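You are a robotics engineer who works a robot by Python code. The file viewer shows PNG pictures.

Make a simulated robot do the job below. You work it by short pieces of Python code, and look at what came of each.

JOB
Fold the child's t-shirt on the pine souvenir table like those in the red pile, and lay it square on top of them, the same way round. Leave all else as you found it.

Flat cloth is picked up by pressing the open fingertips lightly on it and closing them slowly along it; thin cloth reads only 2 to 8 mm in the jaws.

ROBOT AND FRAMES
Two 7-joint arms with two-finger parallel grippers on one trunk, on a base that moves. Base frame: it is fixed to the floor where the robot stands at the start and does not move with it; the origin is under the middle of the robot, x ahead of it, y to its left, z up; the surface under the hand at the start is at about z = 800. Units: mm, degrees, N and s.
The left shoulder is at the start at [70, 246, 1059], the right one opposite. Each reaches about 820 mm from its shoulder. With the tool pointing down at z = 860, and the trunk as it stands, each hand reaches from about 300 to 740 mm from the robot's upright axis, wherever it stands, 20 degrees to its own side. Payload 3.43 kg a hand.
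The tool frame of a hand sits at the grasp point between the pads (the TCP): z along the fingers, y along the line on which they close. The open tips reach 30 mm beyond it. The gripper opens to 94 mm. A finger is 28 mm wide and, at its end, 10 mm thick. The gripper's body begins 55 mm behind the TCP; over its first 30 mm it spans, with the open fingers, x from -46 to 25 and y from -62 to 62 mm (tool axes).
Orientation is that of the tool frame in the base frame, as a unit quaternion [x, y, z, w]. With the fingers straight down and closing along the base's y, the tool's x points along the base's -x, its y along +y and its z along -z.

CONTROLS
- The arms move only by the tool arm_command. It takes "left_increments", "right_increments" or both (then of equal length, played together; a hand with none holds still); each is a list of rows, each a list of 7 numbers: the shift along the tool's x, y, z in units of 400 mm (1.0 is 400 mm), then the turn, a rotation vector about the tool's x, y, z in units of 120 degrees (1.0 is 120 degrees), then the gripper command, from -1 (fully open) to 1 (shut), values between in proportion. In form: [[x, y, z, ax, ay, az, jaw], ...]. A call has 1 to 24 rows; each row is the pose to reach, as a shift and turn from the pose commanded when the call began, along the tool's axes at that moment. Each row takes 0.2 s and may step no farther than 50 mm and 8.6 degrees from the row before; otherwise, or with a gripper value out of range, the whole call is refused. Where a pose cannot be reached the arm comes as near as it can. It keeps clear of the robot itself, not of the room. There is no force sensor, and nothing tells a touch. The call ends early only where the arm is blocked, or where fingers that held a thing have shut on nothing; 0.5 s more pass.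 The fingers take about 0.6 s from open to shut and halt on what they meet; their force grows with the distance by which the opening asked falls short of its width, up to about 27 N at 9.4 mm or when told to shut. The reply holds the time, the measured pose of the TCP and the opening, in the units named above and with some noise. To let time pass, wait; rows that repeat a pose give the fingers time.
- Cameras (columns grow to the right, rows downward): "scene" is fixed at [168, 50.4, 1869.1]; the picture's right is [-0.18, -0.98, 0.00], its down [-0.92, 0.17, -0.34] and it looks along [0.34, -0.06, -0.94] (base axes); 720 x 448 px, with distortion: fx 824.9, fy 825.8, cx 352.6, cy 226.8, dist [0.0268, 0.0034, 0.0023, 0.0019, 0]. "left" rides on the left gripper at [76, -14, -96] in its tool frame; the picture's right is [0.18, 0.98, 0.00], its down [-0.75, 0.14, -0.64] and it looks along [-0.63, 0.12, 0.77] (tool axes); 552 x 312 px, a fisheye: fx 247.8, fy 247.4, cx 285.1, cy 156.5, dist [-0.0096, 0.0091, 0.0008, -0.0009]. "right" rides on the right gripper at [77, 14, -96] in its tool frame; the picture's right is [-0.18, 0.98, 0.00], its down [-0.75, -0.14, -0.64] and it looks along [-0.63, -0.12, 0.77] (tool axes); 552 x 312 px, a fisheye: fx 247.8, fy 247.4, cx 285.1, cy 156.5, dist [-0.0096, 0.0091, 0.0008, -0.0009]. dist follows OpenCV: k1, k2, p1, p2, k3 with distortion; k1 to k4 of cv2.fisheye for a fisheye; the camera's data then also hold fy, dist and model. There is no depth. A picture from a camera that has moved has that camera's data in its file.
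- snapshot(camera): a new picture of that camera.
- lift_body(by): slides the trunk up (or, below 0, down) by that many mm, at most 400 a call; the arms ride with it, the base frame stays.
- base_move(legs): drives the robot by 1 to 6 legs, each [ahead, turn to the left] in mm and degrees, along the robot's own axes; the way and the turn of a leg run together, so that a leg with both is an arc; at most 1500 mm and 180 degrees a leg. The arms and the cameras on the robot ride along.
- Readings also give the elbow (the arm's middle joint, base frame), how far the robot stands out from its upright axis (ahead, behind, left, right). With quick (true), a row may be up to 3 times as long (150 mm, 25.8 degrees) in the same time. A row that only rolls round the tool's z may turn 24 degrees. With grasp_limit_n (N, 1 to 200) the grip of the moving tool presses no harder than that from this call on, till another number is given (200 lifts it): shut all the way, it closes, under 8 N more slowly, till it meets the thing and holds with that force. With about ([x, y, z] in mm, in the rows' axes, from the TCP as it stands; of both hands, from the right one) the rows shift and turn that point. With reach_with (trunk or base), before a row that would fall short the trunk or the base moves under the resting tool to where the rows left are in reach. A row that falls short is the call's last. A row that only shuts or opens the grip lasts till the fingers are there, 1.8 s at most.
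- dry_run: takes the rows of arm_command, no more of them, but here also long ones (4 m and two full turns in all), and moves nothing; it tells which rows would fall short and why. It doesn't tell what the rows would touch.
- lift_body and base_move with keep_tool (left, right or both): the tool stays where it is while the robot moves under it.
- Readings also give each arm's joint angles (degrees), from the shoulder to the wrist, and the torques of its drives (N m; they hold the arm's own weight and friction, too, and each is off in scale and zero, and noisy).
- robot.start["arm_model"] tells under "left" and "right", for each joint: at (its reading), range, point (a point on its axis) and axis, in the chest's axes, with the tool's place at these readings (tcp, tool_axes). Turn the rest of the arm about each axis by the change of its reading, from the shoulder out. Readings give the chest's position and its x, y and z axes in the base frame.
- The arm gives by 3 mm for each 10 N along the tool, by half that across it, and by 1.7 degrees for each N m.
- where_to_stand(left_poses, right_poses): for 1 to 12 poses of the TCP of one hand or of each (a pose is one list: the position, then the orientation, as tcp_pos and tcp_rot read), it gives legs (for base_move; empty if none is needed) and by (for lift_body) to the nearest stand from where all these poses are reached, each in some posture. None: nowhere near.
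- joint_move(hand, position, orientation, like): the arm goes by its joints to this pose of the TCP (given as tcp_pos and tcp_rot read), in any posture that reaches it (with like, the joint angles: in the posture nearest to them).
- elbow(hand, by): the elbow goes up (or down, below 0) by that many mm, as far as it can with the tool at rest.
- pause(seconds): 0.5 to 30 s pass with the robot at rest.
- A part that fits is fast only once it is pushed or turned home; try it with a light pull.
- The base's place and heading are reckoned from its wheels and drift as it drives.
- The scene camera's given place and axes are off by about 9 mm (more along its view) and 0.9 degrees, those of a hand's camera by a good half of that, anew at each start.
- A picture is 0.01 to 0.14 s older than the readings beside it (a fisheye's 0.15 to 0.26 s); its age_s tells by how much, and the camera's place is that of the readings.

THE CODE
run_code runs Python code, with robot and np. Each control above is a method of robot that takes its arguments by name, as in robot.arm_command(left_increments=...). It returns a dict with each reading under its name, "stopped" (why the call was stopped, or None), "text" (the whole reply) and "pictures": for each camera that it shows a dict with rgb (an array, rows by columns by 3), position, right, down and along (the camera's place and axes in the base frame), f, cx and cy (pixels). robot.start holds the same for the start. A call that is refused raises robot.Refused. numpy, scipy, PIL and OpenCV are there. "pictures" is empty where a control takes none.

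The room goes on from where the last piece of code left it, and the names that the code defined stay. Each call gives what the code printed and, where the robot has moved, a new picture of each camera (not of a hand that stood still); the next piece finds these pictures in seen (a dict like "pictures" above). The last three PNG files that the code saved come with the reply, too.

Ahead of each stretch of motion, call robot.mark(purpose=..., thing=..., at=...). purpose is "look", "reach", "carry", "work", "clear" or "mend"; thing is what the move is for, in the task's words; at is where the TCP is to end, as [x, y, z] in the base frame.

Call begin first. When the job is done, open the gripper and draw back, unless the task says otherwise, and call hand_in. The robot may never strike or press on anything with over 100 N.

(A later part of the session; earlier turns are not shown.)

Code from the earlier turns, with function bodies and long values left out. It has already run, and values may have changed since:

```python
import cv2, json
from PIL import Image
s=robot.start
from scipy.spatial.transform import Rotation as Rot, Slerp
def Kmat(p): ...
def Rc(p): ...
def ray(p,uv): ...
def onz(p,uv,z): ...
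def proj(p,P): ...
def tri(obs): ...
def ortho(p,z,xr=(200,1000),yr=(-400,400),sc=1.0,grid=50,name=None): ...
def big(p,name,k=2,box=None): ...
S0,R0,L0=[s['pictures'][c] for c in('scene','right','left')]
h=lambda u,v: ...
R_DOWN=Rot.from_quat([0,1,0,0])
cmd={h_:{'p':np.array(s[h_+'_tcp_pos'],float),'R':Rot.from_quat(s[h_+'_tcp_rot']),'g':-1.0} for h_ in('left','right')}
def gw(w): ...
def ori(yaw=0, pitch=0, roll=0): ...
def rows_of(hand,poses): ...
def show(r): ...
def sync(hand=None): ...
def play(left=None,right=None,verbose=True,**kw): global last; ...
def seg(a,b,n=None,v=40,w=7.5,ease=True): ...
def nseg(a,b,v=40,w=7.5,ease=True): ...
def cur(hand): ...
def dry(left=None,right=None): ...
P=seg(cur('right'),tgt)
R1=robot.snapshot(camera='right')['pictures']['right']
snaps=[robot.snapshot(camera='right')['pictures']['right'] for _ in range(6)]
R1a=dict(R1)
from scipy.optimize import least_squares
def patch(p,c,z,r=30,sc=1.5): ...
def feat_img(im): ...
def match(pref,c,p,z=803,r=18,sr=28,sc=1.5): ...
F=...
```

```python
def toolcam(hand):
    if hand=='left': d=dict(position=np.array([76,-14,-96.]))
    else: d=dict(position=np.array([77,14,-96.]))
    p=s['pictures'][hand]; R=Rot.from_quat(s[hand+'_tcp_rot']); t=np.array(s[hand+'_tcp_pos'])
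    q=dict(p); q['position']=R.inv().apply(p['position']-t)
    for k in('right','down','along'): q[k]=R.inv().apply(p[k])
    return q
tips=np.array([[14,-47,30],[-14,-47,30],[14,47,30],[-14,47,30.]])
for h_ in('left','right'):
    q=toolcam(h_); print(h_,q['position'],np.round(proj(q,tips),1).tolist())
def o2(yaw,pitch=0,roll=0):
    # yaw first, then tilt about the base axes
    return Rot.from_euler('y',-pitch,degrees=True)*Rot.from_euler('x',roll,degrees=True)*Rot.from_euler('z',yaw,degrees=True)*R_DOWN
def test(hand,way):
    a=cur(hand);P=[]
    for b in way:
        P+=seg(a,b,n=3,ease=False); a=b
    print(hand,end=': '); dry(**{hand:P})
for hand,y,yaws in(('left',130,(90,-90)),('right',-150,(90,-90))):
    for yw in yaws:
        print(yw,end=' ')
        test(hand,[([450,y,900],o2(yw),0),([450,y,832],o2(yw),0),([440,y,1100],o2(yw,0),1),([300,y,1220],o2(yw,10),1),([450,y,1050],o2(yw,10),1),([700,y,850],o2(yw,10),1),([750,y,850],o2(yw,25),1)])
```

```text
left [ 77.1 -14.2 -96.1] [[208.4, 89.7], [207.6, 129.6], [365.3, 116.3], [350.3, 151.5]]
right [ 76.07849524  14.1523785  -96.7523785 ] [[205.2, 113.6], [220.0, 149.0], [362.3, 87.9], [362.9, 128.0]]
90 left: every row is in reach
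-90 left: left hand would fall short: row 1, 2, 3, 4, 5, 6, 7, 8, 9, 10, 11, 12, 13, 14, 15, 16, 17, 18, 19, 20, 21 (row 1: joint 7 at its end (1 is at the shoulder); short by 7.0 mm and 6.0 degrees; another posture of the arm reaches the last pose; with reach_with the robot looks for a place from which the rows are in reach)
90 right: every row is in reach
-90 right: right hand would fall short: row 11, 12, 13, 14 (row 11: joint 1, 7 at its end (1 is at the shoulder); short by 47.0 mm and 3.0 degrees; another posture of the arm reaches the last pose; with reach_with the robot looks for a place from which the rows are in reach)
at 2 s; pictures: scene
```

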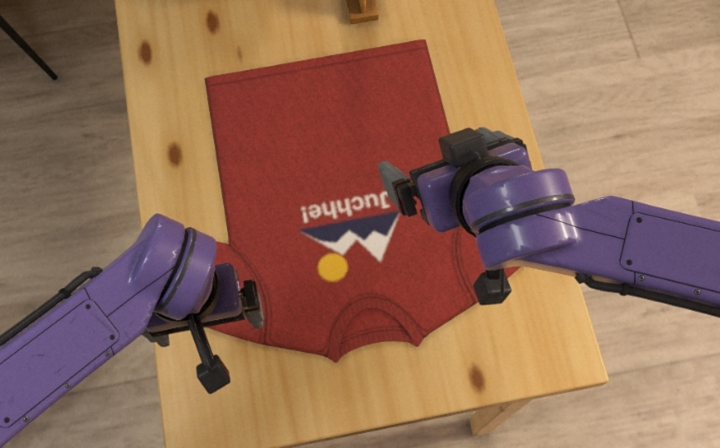

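```python
def adj(p,cam,X=None):
    # apply mount correction (camera axes): 3 shift, 3 rotation (deg)
    x=(CAL if X is None else X)[cam]; R=Rc(p); q=dict(p)
    q['position']=np.array(p['position'])+R.T@x[:3]
    R2=Rot.from_rotvec(np.radians(x[3:])).as_matrix()@R
    q['right'],q['down'],q['along']=R2
    return q
OBS=[]  # (feature, cam, picture, uv)
for n,c in F.items():
    got=[]
    for cam,p in(('left',L0),('right',R0),('right',R1a)):
        uv,mx,d=match(S0,c,p)
        if uv is not None and mx>0.94: got.append((n,cam,p,uv))
    if got: OBS+=got+[(n,'scene',S0,proj(S0,[*c,803])[0])]
TIP={'left':np.array([(203.1,91.9),(203.6,127.6),(357.4,115.9),(343.9,148.4)]),'right':np.array([(210.1,118.6),(223.4,151.6),(372.1,92.1),(371.6,129.6)])}
TC={h_:toolcam(h_) for h_ in TIP}
def BA(zprior=(800,6)):
    global CAL,ZT,FP
    names=sorted({o[0] for o in OBS})
    x0=np.r_[np.zeros(18),800,12.5,47,np.array([F[n] for n in names],float).ravel()]
    def un(x): return {'scene':x[:6],'left':x[6:12],'right':x[12:18]},x[18],x[19],x[20],dict(zip(names,x[21:].reshape(-1,2)))
    def res(x):
        X,z,tw,ty,pts=un(x); r=[]
        for n,cam,p,uv in OBS: r+=list((proj(adj(p,cam,X),[*pts[n],z+(0 if n[0]=='k' or n=='tc' else 2.5)])[0]-uv)/0.6)
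        tp=np.array([[tw,-ty,30],[-tw,-ty,30],[tw,ty,30],[-tw,ty,30.]])
        for h_ in TIP: r+=list(((proj(adj(TC[h_],h_,X),tp)-TIP[h_])/1.0).ravel())
        r+=list(X['scene']/[5,5,9,.55,.55,.55])+list(X['left']/[3,3,4,.35,.35,.35])+list(X['right']/[3,3,4,.35,.35,.35])+[(z-zprior[0])/zprior[1],(tw-13)/1.5,(ty-47)/.7]
        return np.array(r)
    so=least_squares(res,x0,loss='soft_l1'); CAL,ZT,tw,ty,FP=un(so.x)
    cov=np.linalg.inv(so.jac.T@so.jac)
    print({k:np.round(v,2).tolist() for k,v in CAL.items()},'z',round(ZT,1),'+-',round(cov[18,18]**.5,1),tw,ty,'rms',np.sqrt(np.mean(so.fun**2)))
    print({k:np.round(v,1).tolist() for k,v in FP.items()})
BA()
Sa=adj(S0,'scene')
for n,uv in dict(hemL=h(411,157),hemR=h(851,79),collL=h(673,724),collR=h(836,692),pitL=h(458,487),pitR=h(936,398),cuffR=h(981,368),tipR=h(1096,473),tc=h(1216,762)).items(): print(n,np.round(onz(Sa,uv,ZT+2)[0],1))
for T in(35,40,45,50):
    print(T)
    for hand,y in(('left',128),('right',-140)):
        test(hand,[([740,y,1050],o2(0,30),0),([805,y,880],o2(0,T),0),([808,y,830],o2(0,T),0)])
```

```text
{'scene': [-0.42, 2.92, -1.48, 0.01, 0.42, -0.99], 'left': [1.15, 1.97, -8.23, -0.07, -0.93, -0.74], 'right': [-3.16, 0.4, -1.61, -0.78, 0.45, 0.05]} z 799.4 +- 3.4 13.287730249363532 48.895296232726125 rms 0.6999479075821993
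{'J': [584.6, -61.2], 'collL': [381.4, 47.5], 'collR': [379.8, -61.3], 'cuffR': [573.1, -213.4], 'hemL': [825.4, 153.7], 'hemR': [824.4, -172.0], 'k1': [319.0, -127.7], 'k2': [714.1, 218.3], 'k3': [889.9, 240.1], 'k4': [923.9, 134.8], 'mtR': [560.5, -72.9], 'peak': [502.9, -39.1], 'pitR': [563.1, -177.3], 'sun': [501.8, 26.5]}
hemL [825.3 157.3 801.4]
hemR [ 824.6 -176.2  801.4]
collL [373.3  45.9 801.4]
collR [373.1 -62.5 801.4]
pitL [562.4 160.  801.4]
pitR [ 561.1 -176.5  801.4]
cuffR [ 576.9 -212.7  801.4]
tipR [ 485.9 -269.7  801.4]
tc [ 282.  -290.3  801.4]
35
left: left hand would fall short: row 3, 6, 7, 8, 9 (row 3: joint 7 at its end (1 is at the shoulder); short by 3.0 mm and 0.0 degrees; no clear posture reaches the last pose from here; it does with the base 100.0 mm ahead and 0.0 to the left; with reach_with the robot looks for a place from which the rows are in reach)
right: right hand would fall short: row 6, 7, 8, 9 (row 6: the arm is stretched; short by 26.0 mm and 1.0 degrees; no clear posture reaches the last pose from here; it does with the base 100.0 mm ahead and 0.0 to the left; with reach_with the robot looks for a place from which the rows are in reach)
40
left: left hand would fall short: row 3, 8, 9 (row 3: joint 7 at its end (1 is at the shoulder); short by 3.0 mm and 0.0 degrees; the last pose is in reach with the trunk moved by -50.0 mm; with reach_with the robot looks for a place from which the rows are in reach)
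right: right hand would fall short: row 9 (row 9: the arm is stretched; short by 13.0 mm and 0.0 degrees; the last pose is in reach with the trunk moved by -50.0 mm; with reach_with the robot looks for a place from which the rows are in reach)
45
left: left hand would fall short: row 3 (row 3: joint 7 at its end (1 is at the shoulder); short by 3.0 mm and 0.0 degrees; another posture of the arm reaches the last pose; with reach_with the robot looks for a place from which the rows are in reach)
right: every row is in reach
50
left: left hand would fall short: row 3 (row 3: joint 7 at its end (1 is at the shoulder); short by 3.0 mm and 0.0 degrees; another posture of the arm reaches the last pose; with reach_with the robot looks for a place from which the rows are in reach)
right: every row is in reach
at 2 s; pictures: scene
```

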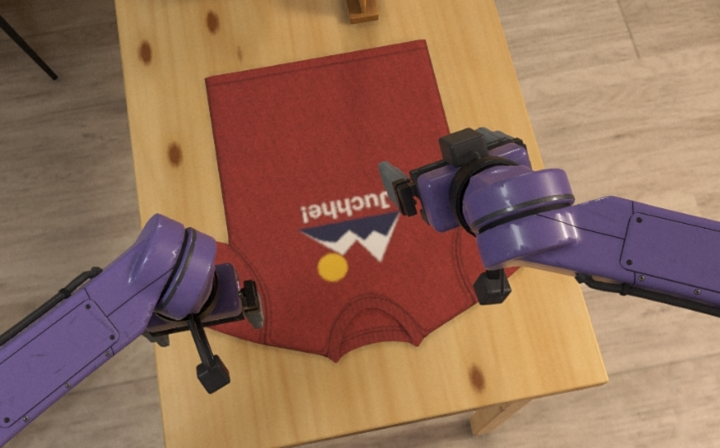

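```python
from scipy.interpolate import PchipInterpolator, CubicSpline
# param pose: x,y,z,yaw,pitch,roll,width
def pp(q): return (np.array(q[:3],float),o2(q[3],q[4],q[5]),gw(q[6]))
Q={'left':np.array([411.8,178.1,987.5,0,0,0,94.])}
e=(cmd['right']['R']*R_DOWN.inv()).as_euler('zxy',degrees=True); print(e)
Q['right']=np.array([480,-90,1130,e[0],-e[2],e[1],94.])
print(np.degrees((pp(Q['right'])[1]*cmd['right']['R'].inv()).magnitude()))
def path(ways,v=40,w=7.5,n=None,ease=0.5):
    # ways: dict hand -> list of param poses (same count), smooth path from the present command
    W={h_:np.array([Q[h_]]+[list(q) for q in ws],float) for h_,ws in ways.items()}
    def cost(A): 
        d=np.diff(A,axis=0); return np.maximum(np.linalg.norm(d[:,:3],axis=1)/v,np.linalg.norm(d[:,3:6],axis=1)/w)
    c=np.max([cost(A) for A in W.values()],0)+1e-3; t=np.r_[0,np.cumsum(c)]
    sp={h_:PchipInterpolator(t,A) for h_,A in W.items()}
    tt=np.linspace(0,t[-1],400); cc=np.r_[0,np.cumsum(np.max([cost(f(tt)) for f in sp.values()],0)+1e-6)]
    if n is None: n=max(1,int(np.ceil(cc[-1]))+(1 if ease else 0))
    u=np.arange(1,n+1)/n
    if ease and n>=4:
        wt=np.ones(n); wt[0]=wt[-1]=0.5; u=np.cumsum(wt)/wt.sum()
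    ts=np.interp(u*cc[-1],cc,tt)
    return {h_:f(ts) for h_,f in sp.items()}
def go(P,verbose=True,**kw):
    r=play(**{h_:[pp(q) for q in A] for h_,A in P.items()},verbose=verbose,**kw)
    if not r['stopped']:
        for h_,A in P.items(): Q[h_]=np.array(A[-1],float)
    return r
def dgo(P): return dry(**{h_:[pp(q) for q in A] for h_,A in P.items()})
def flipway(y,yw): return [[805,y,870,yw,45,0,50],[805,y,831,yw,45,0,50],[790,y,1050,yw,55,0,0],[770,y,1270,yw,70,0,0],[560,y,1060,yw,60,0,0],[330,y,850,yw,45,0,0]]
A={'left':[[600,160,1020,90,35,0,94],[850,150,1030,180,70,0,94]]+flipway(124,180),'right':[[600,-110,1050,0,42,0,94],[700,-140,980,0,45,0,94]]+flipway(-143,0)}
P=path(A,n=24); dgo(P); print(np.round(P['left'][:,:5]))
```

```text
[  7.69262882   6.40864631 -39.56868696]
1.4743940672766833e-14
left hand would fall short: row 23, 24 (row 23: joint 4 at its end (1 is at the shoulder); short by 101.0 mm and 7.0 degrees; the last pose is in reach with the trunk moved by 150.0 mm; with reach_with the robot looks for a place from which the rows are in reach)
right hand would fall short: row 22, 23, 24 (row 22: joint 4 at its end (1 is at the shoulder); short by 15.0 mm and 1.0 degrees; the last pose is in reach with the trunk moved by 150.0 mm; with reach_with the robot looks for a place from which the rows are in reach)
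[[ 427.  176.  992.    9.    3.]
 [ 461.  172. 1000.   26.   10.]
 [ 496.  168. 1007.   44.   17.]
 [ 534.  165. 1013.   61.   24.]
 [ 574.  162. 1018.   79.   31.]
 [ 616.  159. 1021.   97.   38.]
 [ 662.  158. 1023.  114.   44.]
 [ 711.  157. 1025.  132.   51.]
 [ 760.  156. 1027.  149.   58.]
 [ 811.  154. 1029.  167.   65.]
 [ 847.  148. 1023.  180.   68.]
 [ 816.  130.  933.  180.   51.]
 [ 805.  124.  835.  180.   45.]
 [ 799.  124.  927.  180.   49.]
 [ 792.  124. 1027.  180.   54.]
 [ 785.  124. 1128.  180.   60.]
 [ 779.  124. 1228.  180.   67.]
 [ 727.  124. 1233.  180.   68.]
 [ 658.  124. 1161.  180.   65.]
 [ 589.  124. 1088.  180.   62.]
 [ 516.  124. 1019.  180.   57.]
 [ 442.  124.  950.  180.   53.]
 [ 368.  124.  883.  180.   48.]
 [ 330.  124.  850.  180.   45.]]
at 2 s; pictures: scene
```

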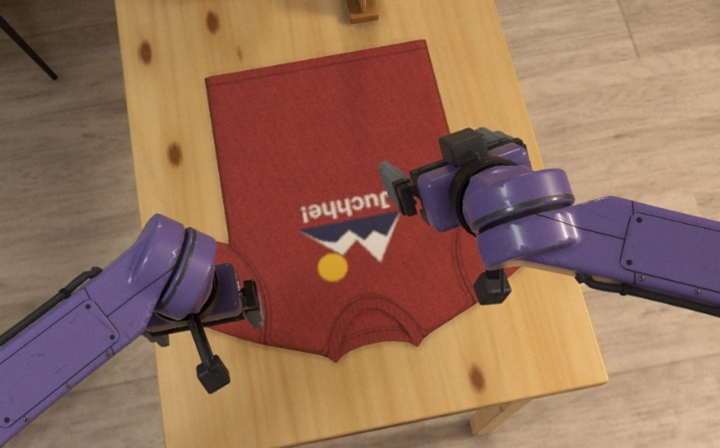

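```python
P=path({'left':[[630,160,1025,89,35,0,94],[850,150,1030,177,70,0,94]],'right':[[640,-120,1030,3,43,3,94],[790,-143,900,0,45,0,50]]},n=24,ease=0,w=4)
rw=[pp(q) for q in P['left']]; prev=cur('left'); mx=0;md=0
for b in rw: mx=max(mx,np.degrees((b[1]*prev[1].inv()).magnitude())); md=max(md,np.linalg.norm(b[0]-prev[0])); prev=b
print(mx,md); r=dgo(P)
if 'every row' in r['text'] and mx<8.6:
    robot.mark(purpose='reach',thing="hem of the child's t-shirt (viewing the red pile on the way)",at=[790,-143,900])
    go(P)
    def snap(cam,n=4):
        ps=[robot.snapshot(camera=cam)['pictures'][cam] for _ in range(n)]
        q=dict(ps[-1]); q['rgb']=np.mean([p['rgb'].astype(float) for p in ps],0).round().astype(np.uint8); return q
    L2=snap('left');R2=snap('right');S2=snap('scene')
    big(L2,'a.png',3); Image.fromarray(R2['rgb'][::-1,::-1]).resize((552*3,312*3),Image.LANCZOS).save('b.png')
```

```text
7.930089416351214 18.581087674959193
every row is in reach
t 7.7 stopped None
  left [849.8, 149.8, 1030.2] err [-0.2 -0.2  0.2] rot err 0.3 w 94.0 q [101.3, 9.5, 67.1, 37.5, 50.8, 34.0, 47.5] tq [21.3, -0.77, 4.66, -3.88, -0.45, -0.68, 0.06] elb [357.0, 267.0, 1103.0]
  right [789.6, -143.3, 900.0] err [-0.4 -0.3  0. ] rot err 0.2 w 49.9 q [102.9, 10.7, 53.3, 47.7, -77.5, -44.6, 59.1] tq [19.82, -0.43, 5.72, -6.35, -0.34, 0.38, 0.07] elb [356.0, -277.0, 1105.0]
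  base [2.1, 0.2, 0.1] chest [-0.1, 0.1, 1057.7]
at 8 s; pictures: scene, right, left, a.png, b.png
```

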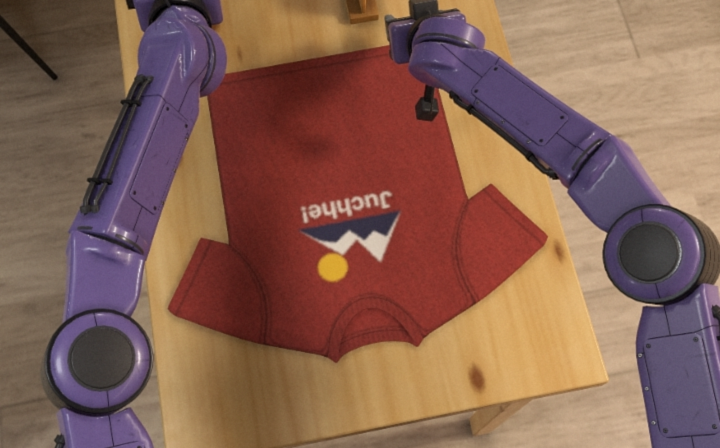

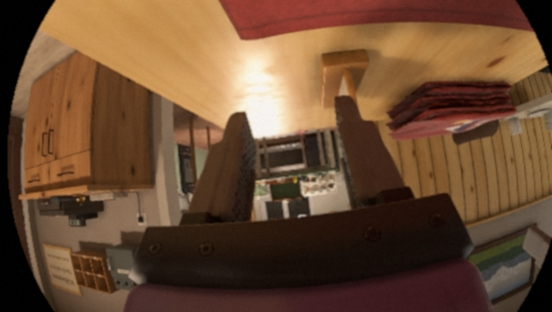

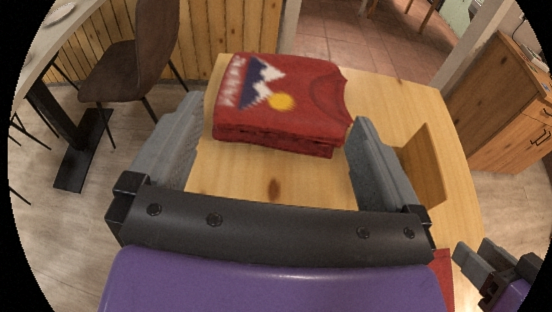

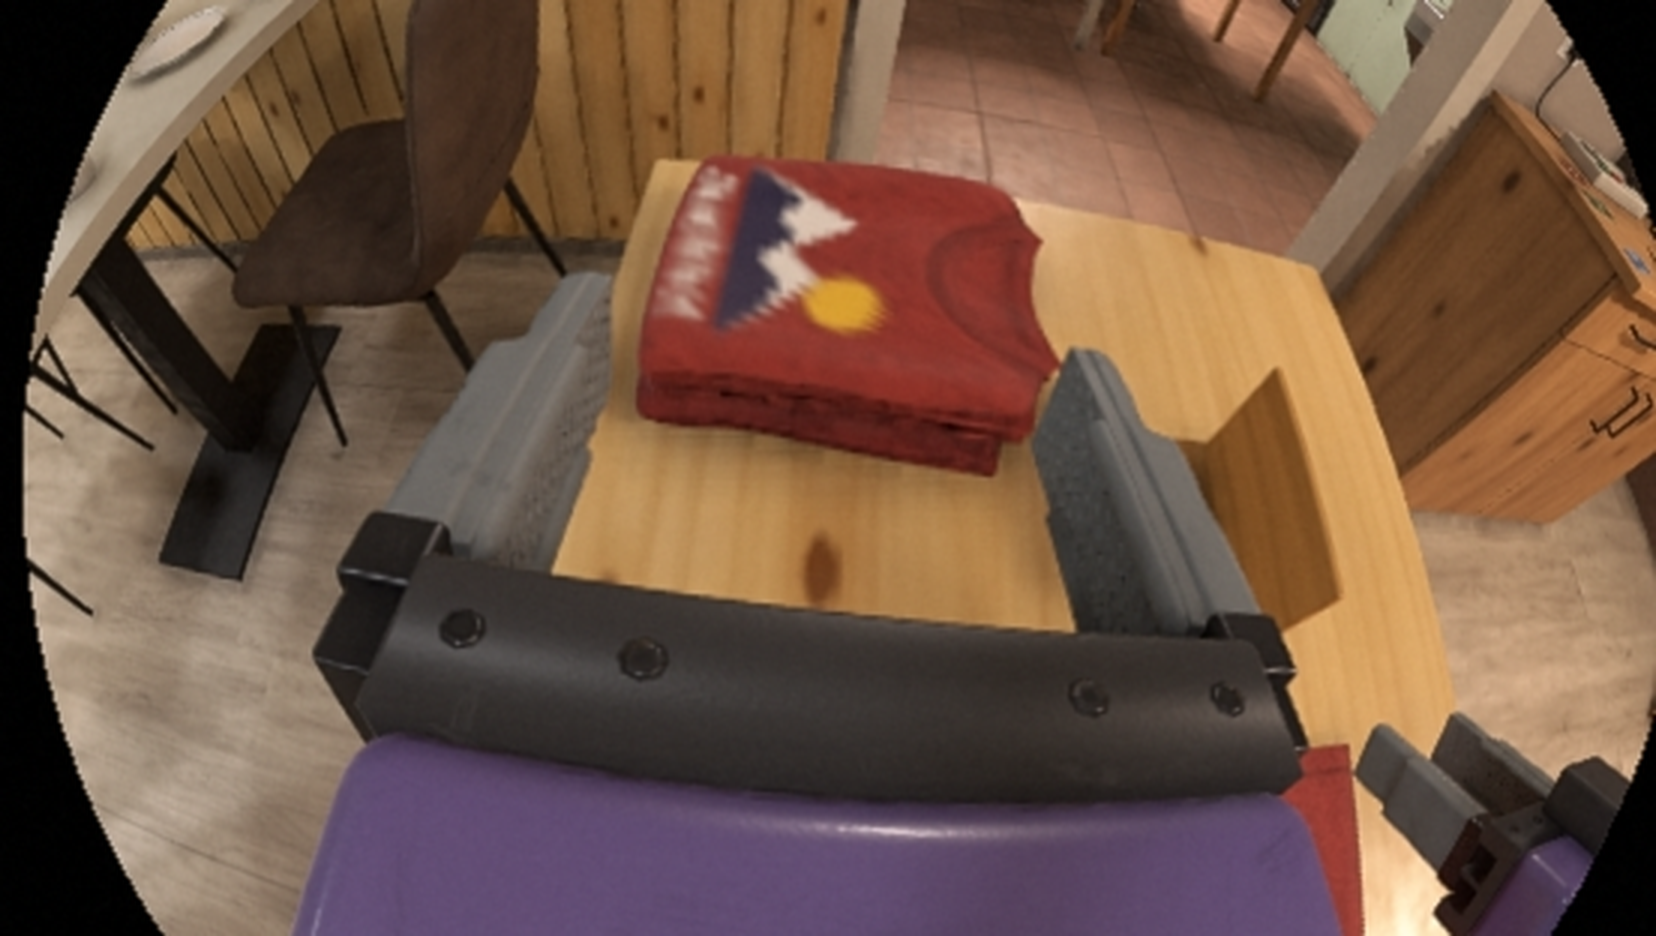

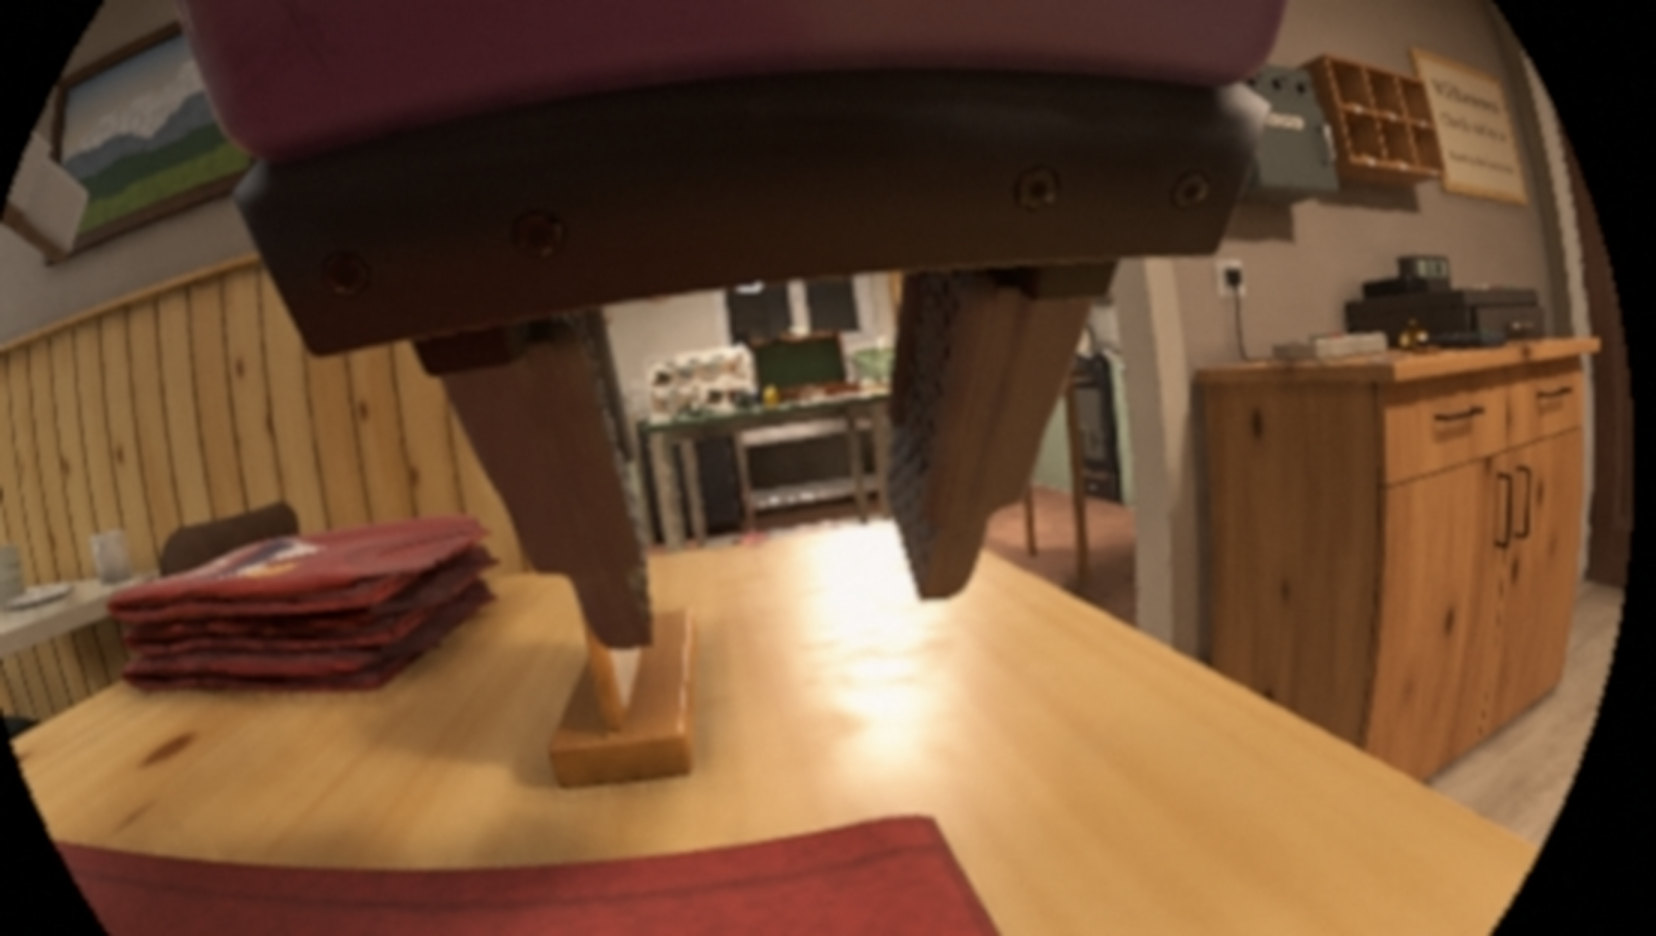

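```python
Image.fromarray(R2['rgb'][::-1,::-1]).crop((25,160,175,245)).resize((1500,850),Image.BICUBIC).save('b.png')
big(L2,'a.png',9,(200,40,370,170))
La=adj(L2,'left');Ra=adj(R2,'right');R1c=adj(R1a,'right')
fl=lambda u,v:(551-u,311-v)
t3=lambda u,v:((u+.5)/3-.5,(v+.5)/3-.5)
print('sun',tri([(La,t3(845,306)),(R1c,fl(160+48.0-.5,170+41.5-.5)),(Ra,fl(*t3(272,570)))]))
print('peak',tri([(La,t3(857,224)),(R1c,fl(160+53.0-.5,170+33.5-.5)),(Ra,fl(*t3(322,547)))]))
print('near bottom corners',onz(La,[t3(645,420),t3(995,476)],800),onz(Ra,[fl(*t3(135,688)),fl(*t3(380,688))],800))
print('table far corners',onz(La,[t3(657,159),t3(1315,267)],800))
print('k4',onz(La,[t3(822,568)],800),onz(Ra,[fl(*t3(168,748))],800), 'hemR',onz(Ra,[fl(*t3(930,817))],802),onz(La,[t3(1348,745)],802))
ortho(La,850,(950,1300),(-50,330),2.5,name='o0.png')
```

```text
sun (array([1048.60313561,  133.66788691,  854.90484873]), [0.6, 1.4, 0.9])
peak (array([1112.15800289,  130.79760858,  856.47620354]), [2.0, 1.6, 1.6])
near bottom corners [[1000.60060974  235.75054434  800.        ]
 [ 985.58645665   40.18899708  800.        ]] [[1005.81341483  238.34285223  800.        ]
 [ 985.74640886   43.6236538   800.        ]]
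table far corners [[1236.3180904   276.21327949  800.        ]
 [1243.04113021 -301.48447272  800.        ]]
k4 [[922.84348595 133.78535803 800.        ]] [[918.99873607 134.8257436  800.        ]] hemR [[ 823.5659382  -173.36902526  802.        ]] [[ 823.79439433 -177.43106804  802.        ]]
at 8 s; pictures: b.png, a.png, o0.png
```

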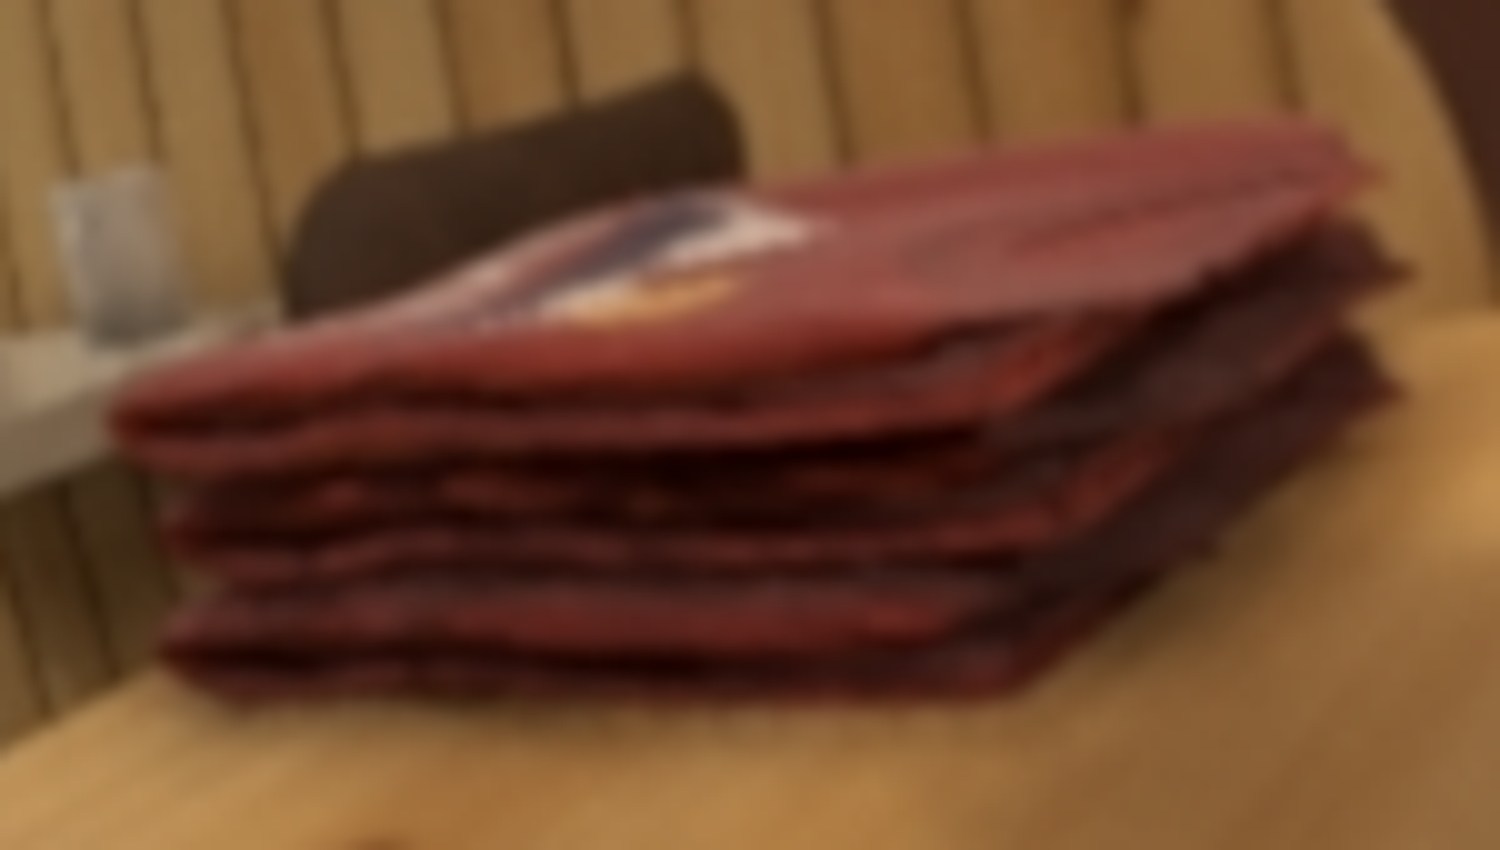

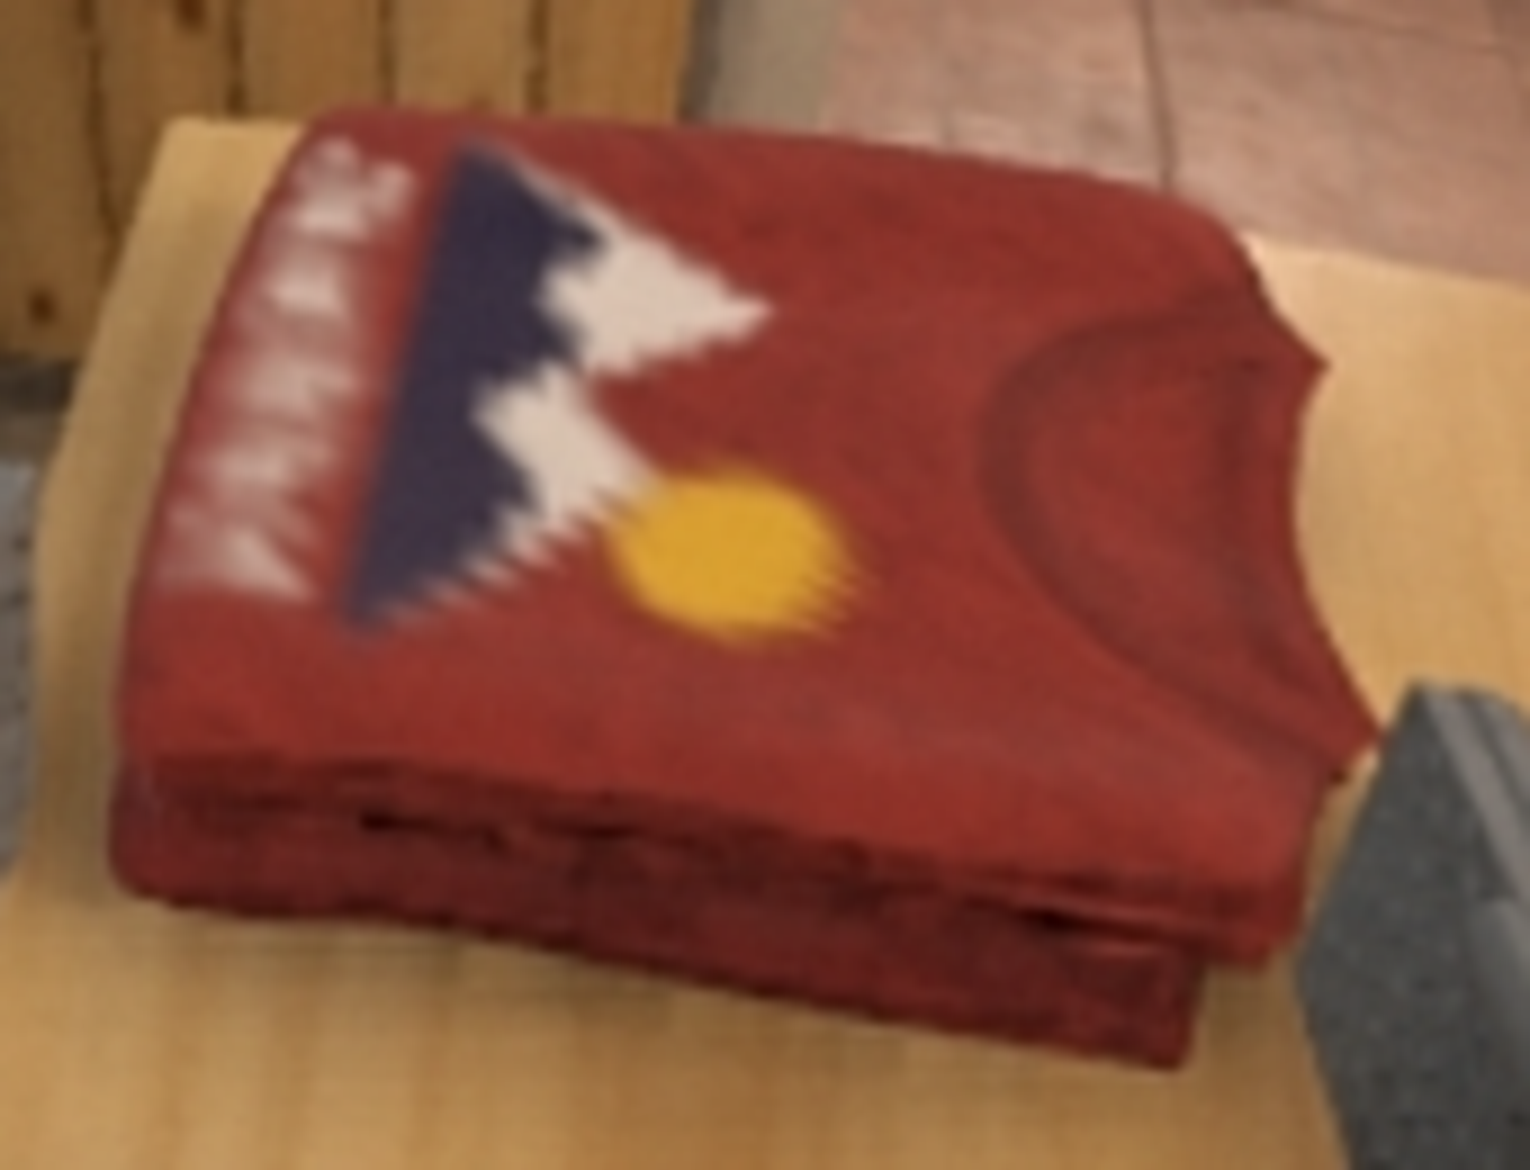

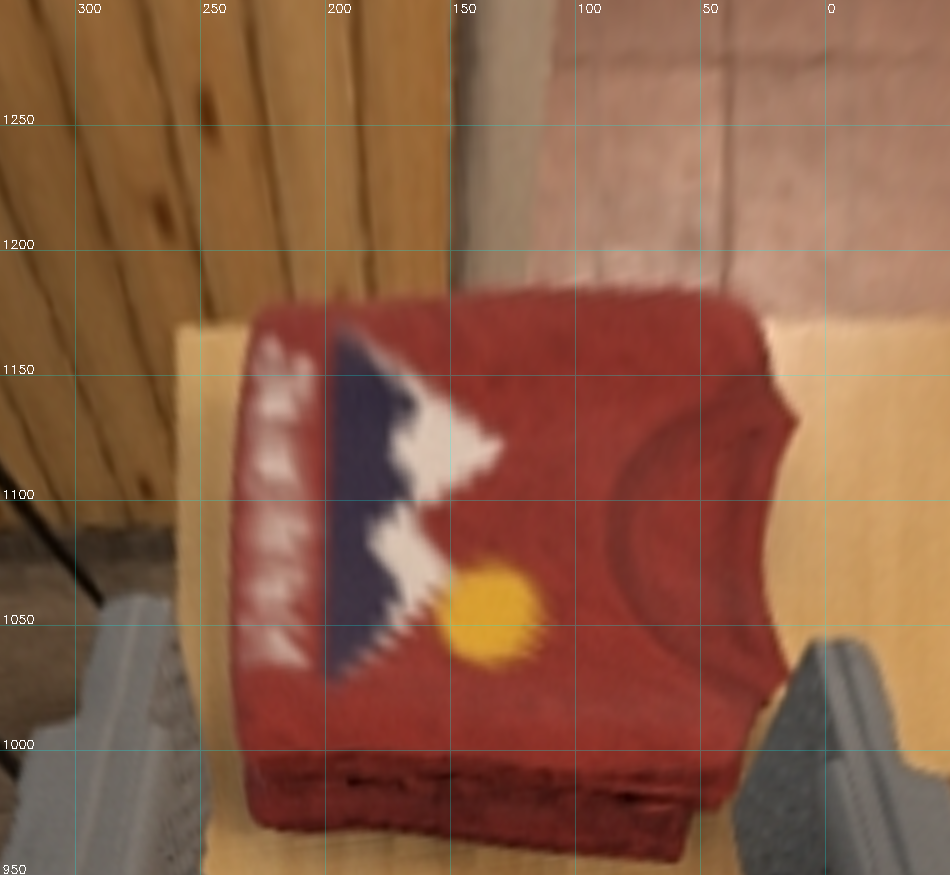

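```python
P=path({'left':[[806,126,900,180,48,0,55],[798.5,122,837,180,45,0,50]],'right':[[796,-142,865,0,45,0,50],[798.5,-141,837,0,45,0,50]]},v=30,w=6)
r=dgo(P)
if 'every row' in r['text']:
    robot.mark(purpose='reach',thing="hem corners of the child's t-shirt",at=[798.5,122,832])
    go(P)
    L3=snap('left');R3=snap('right')
    big(L3,'a.png',4,(150,30,420,200)); Image.fromarray(R3['rgb'][::-1,::-1]).crop((130,120,400,290)).resize((1080,680),Image.LANCZOS).save('b.png')
```

```text
every row is in reach
t 9.8 stopped None
  left [798.8, 122.4, 837.0] err [0.3 0.4 0. ] rot err 0.3 w 50.0 q [88.9, 5.5, 67.7, 34.6, 65.5, 45.7, 32.8] tq [21.12, -0.98, 4.3, -3.29, -0.27, -0.68, -0.03] elb [361.0, 247.0, 1041.0]
  right [798.5, -140.8, 836.9] err [ 0.   0.2 -0.1] rot err 0.3 w 49.9 q [94.6, 5.9, 51.1, 37.9, -77.6, -39.0, 55.9] tq [20.29, -0.7, 4.2, -5.87, -0.45, 0.54, 0.13] elb [361.0, -253.0, 1062.0]
  base [2.1, 0.2, 0.1] chest [0.2, -0.0, 1057.7]
at 10 s; pictures: scene, right, left, a.png, b.png
```

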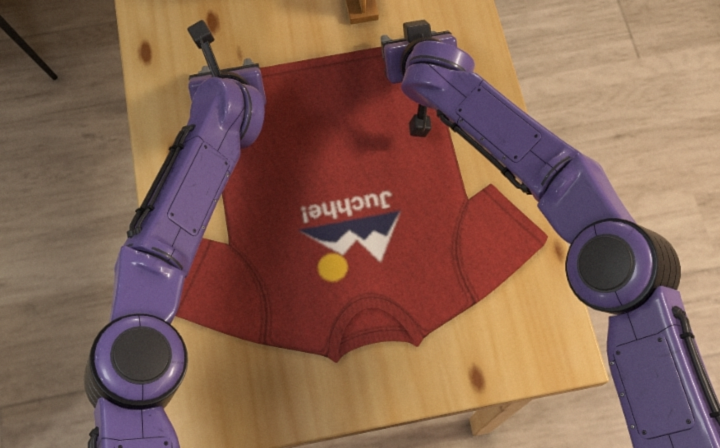

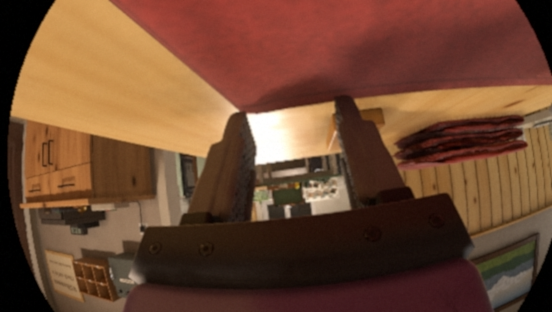

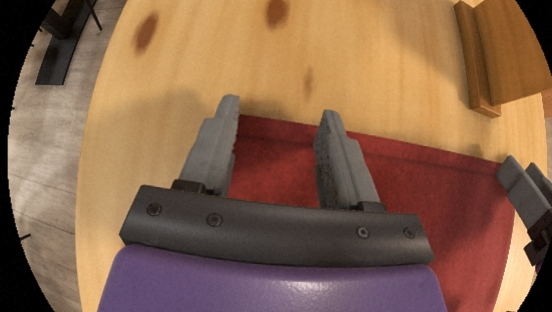

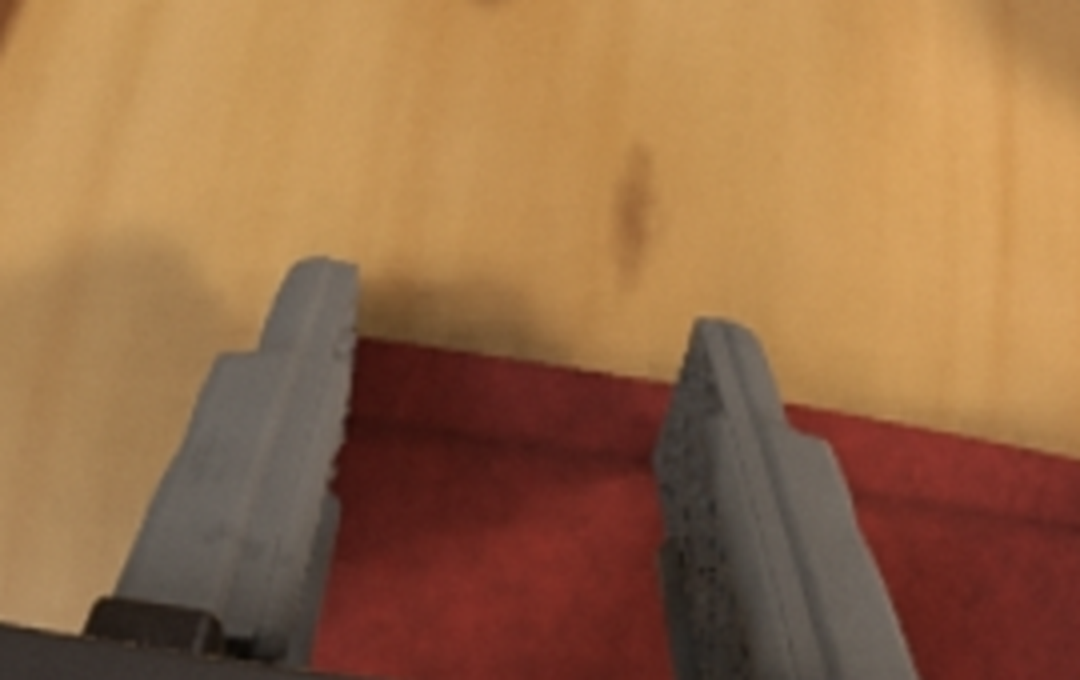

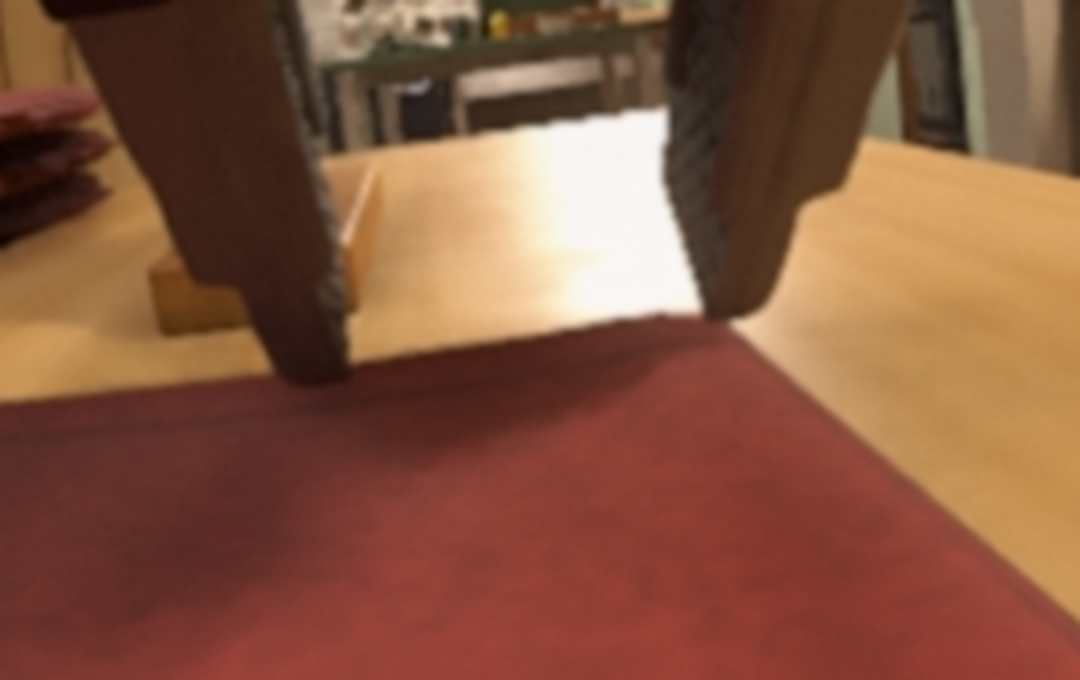

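```python
def withq(hand,**k):
    q=Q[hand].copy(); idx=dict(x=0,y=1,z=2,yaw=3,pitch=4,roll=5,w=6)
    for a,b in k.items():
        if a[0]=='d' : q[idx[a[1:]]]+=b
        else: q[idx[a]]=b
    return q
go(path({h_:[withq(h_,z=830.5)] for h_ in Q},n=2))
Image.fromarray(snap('right')['rgb'][::-1,::-1]).crop((130,120,400,290)).resize((1080,680),Image.LANCZOS).save('b.png')
```

```text
t 10.5 stopped None
  left [798.4, 122.2, 833.1] err [-0.1  0.2  2.6] rot err 0.1 w 50.0 q [88.2, 5.0, 67.8, 33.7, 65.5, 45.0, 32.7] tq [19.1, -1.08, 3.69, -2.19, -0.2, -0.24, 0.03] elb [360.0, 244.0, 1037.0]
  right [798.1, -140.9, 833.6] err [-0.4  0.1  3.1] rot err 0.2 w 49.9 q [93.9, 5.6, 50.9, 37.2, -77.7, -38.4, 55.6] tq [17.8, -0.76, 3.4, -5.3, -0.26, 0.19, 0.01] elb [361.0, -251.0, 1059.0]
  base [2.1, 0.2, 0.1] chest [-1.0, 0.1, 1057.9]
at 11 s; pictures: scene, right, left, b.png
```

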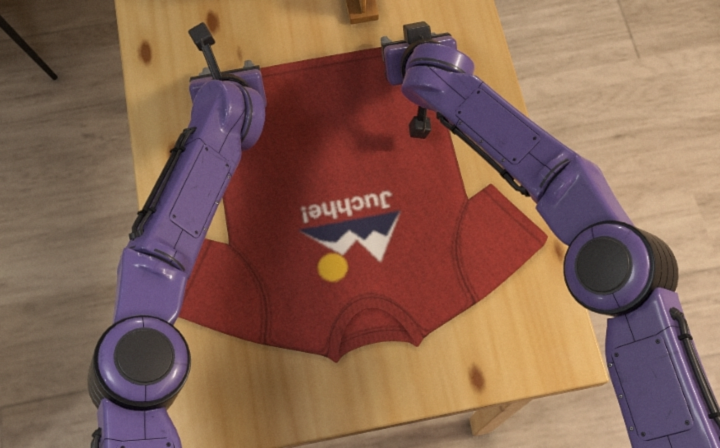

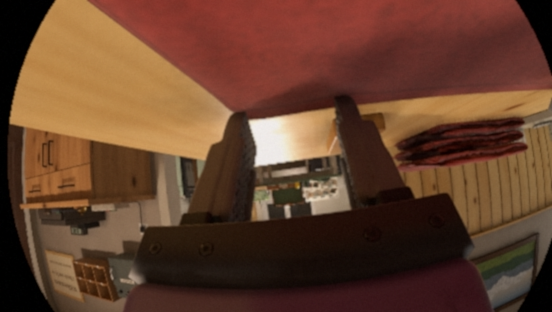

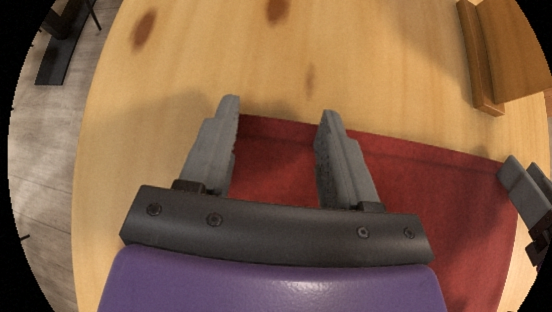

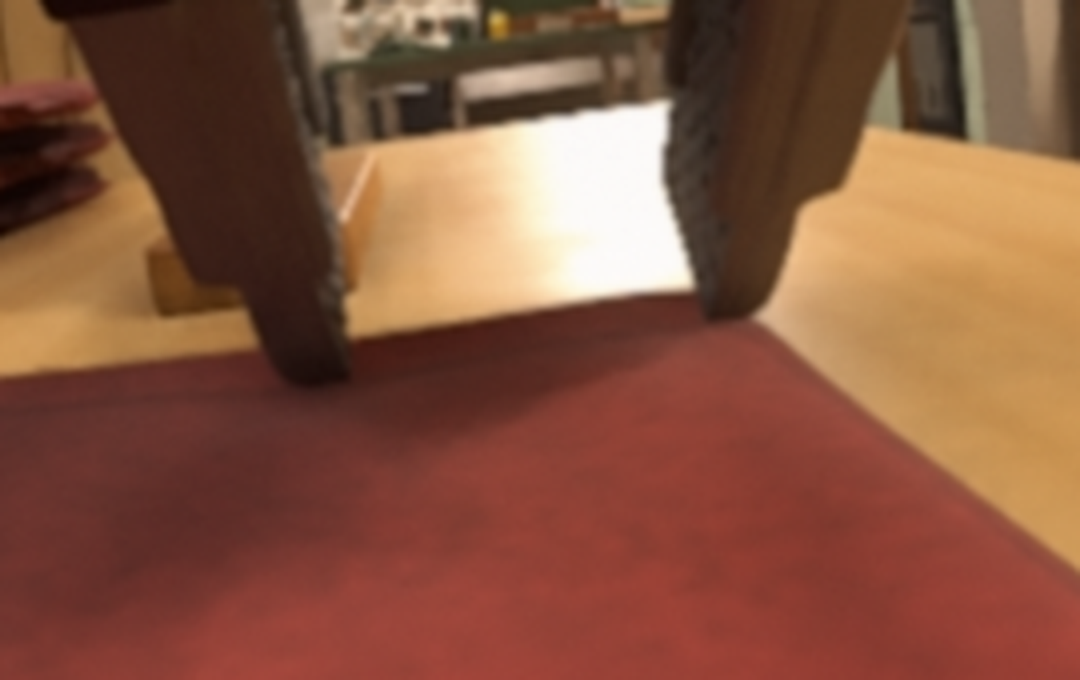

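```python
robot.mark(purpose='work',thing="pinch the hem corners of the child's t-shirt",at=[798.5,122,831])
def closeslow(hands,ws=None):
    P={}
    for h_ in hands:
        w0=Q[h_][6]; n=7
        P[h_]=np.array([withq(h_,w=w) for w in (ws if ws is not None else np.linspace(w0,0,n+1)[1:])])
    return go(P)
closeslow(Q)
def hv():
    a=snap('left',2)['rgb']; b=snap('right',2)['rgb'][::-1,::-1]
    Image.fromarray(a).crop((150,30,420,200)).resize((1080,680),Image.LANCZOS).save('a.png')
    Image.fromarray(b).crop((130,120,400,290)).resize((1080,680),Image.LANCZOS).save('b.png')
hv()
```

```text
t 27.4 stopped None
  left [797.9, 120.9, 833.0] err [-0.6 -1.1  2.5] rot err 0.3 w 8.1 q [88.2, 5.2, 67.9, 34.1, 65.6, 44.7, 33.0] tq [18.62, 0.95, 2.98, -2.89, -0.26, 0.06, -0.02] elb [360.0, 245.0, 1037.0]
  right [797.6, -139.8, 833.6] err [-0.9  1.2  3.1] rot err 0.6 w 3.4 q [94.2, 5.7, 50.5, 37.8, -78.0, -37.7, 56.2] tq [17.77, 1.06, 2.95, -6.14, -0.38, -0.16, 0.04] elb [361.0, -252.0, 1060.0]
  base [2.1, 0.2, 0.1] chest [-1.3, 0.1, 1057.7]
at 27 s; pictures: scene, right, left, a.png, b.png
```

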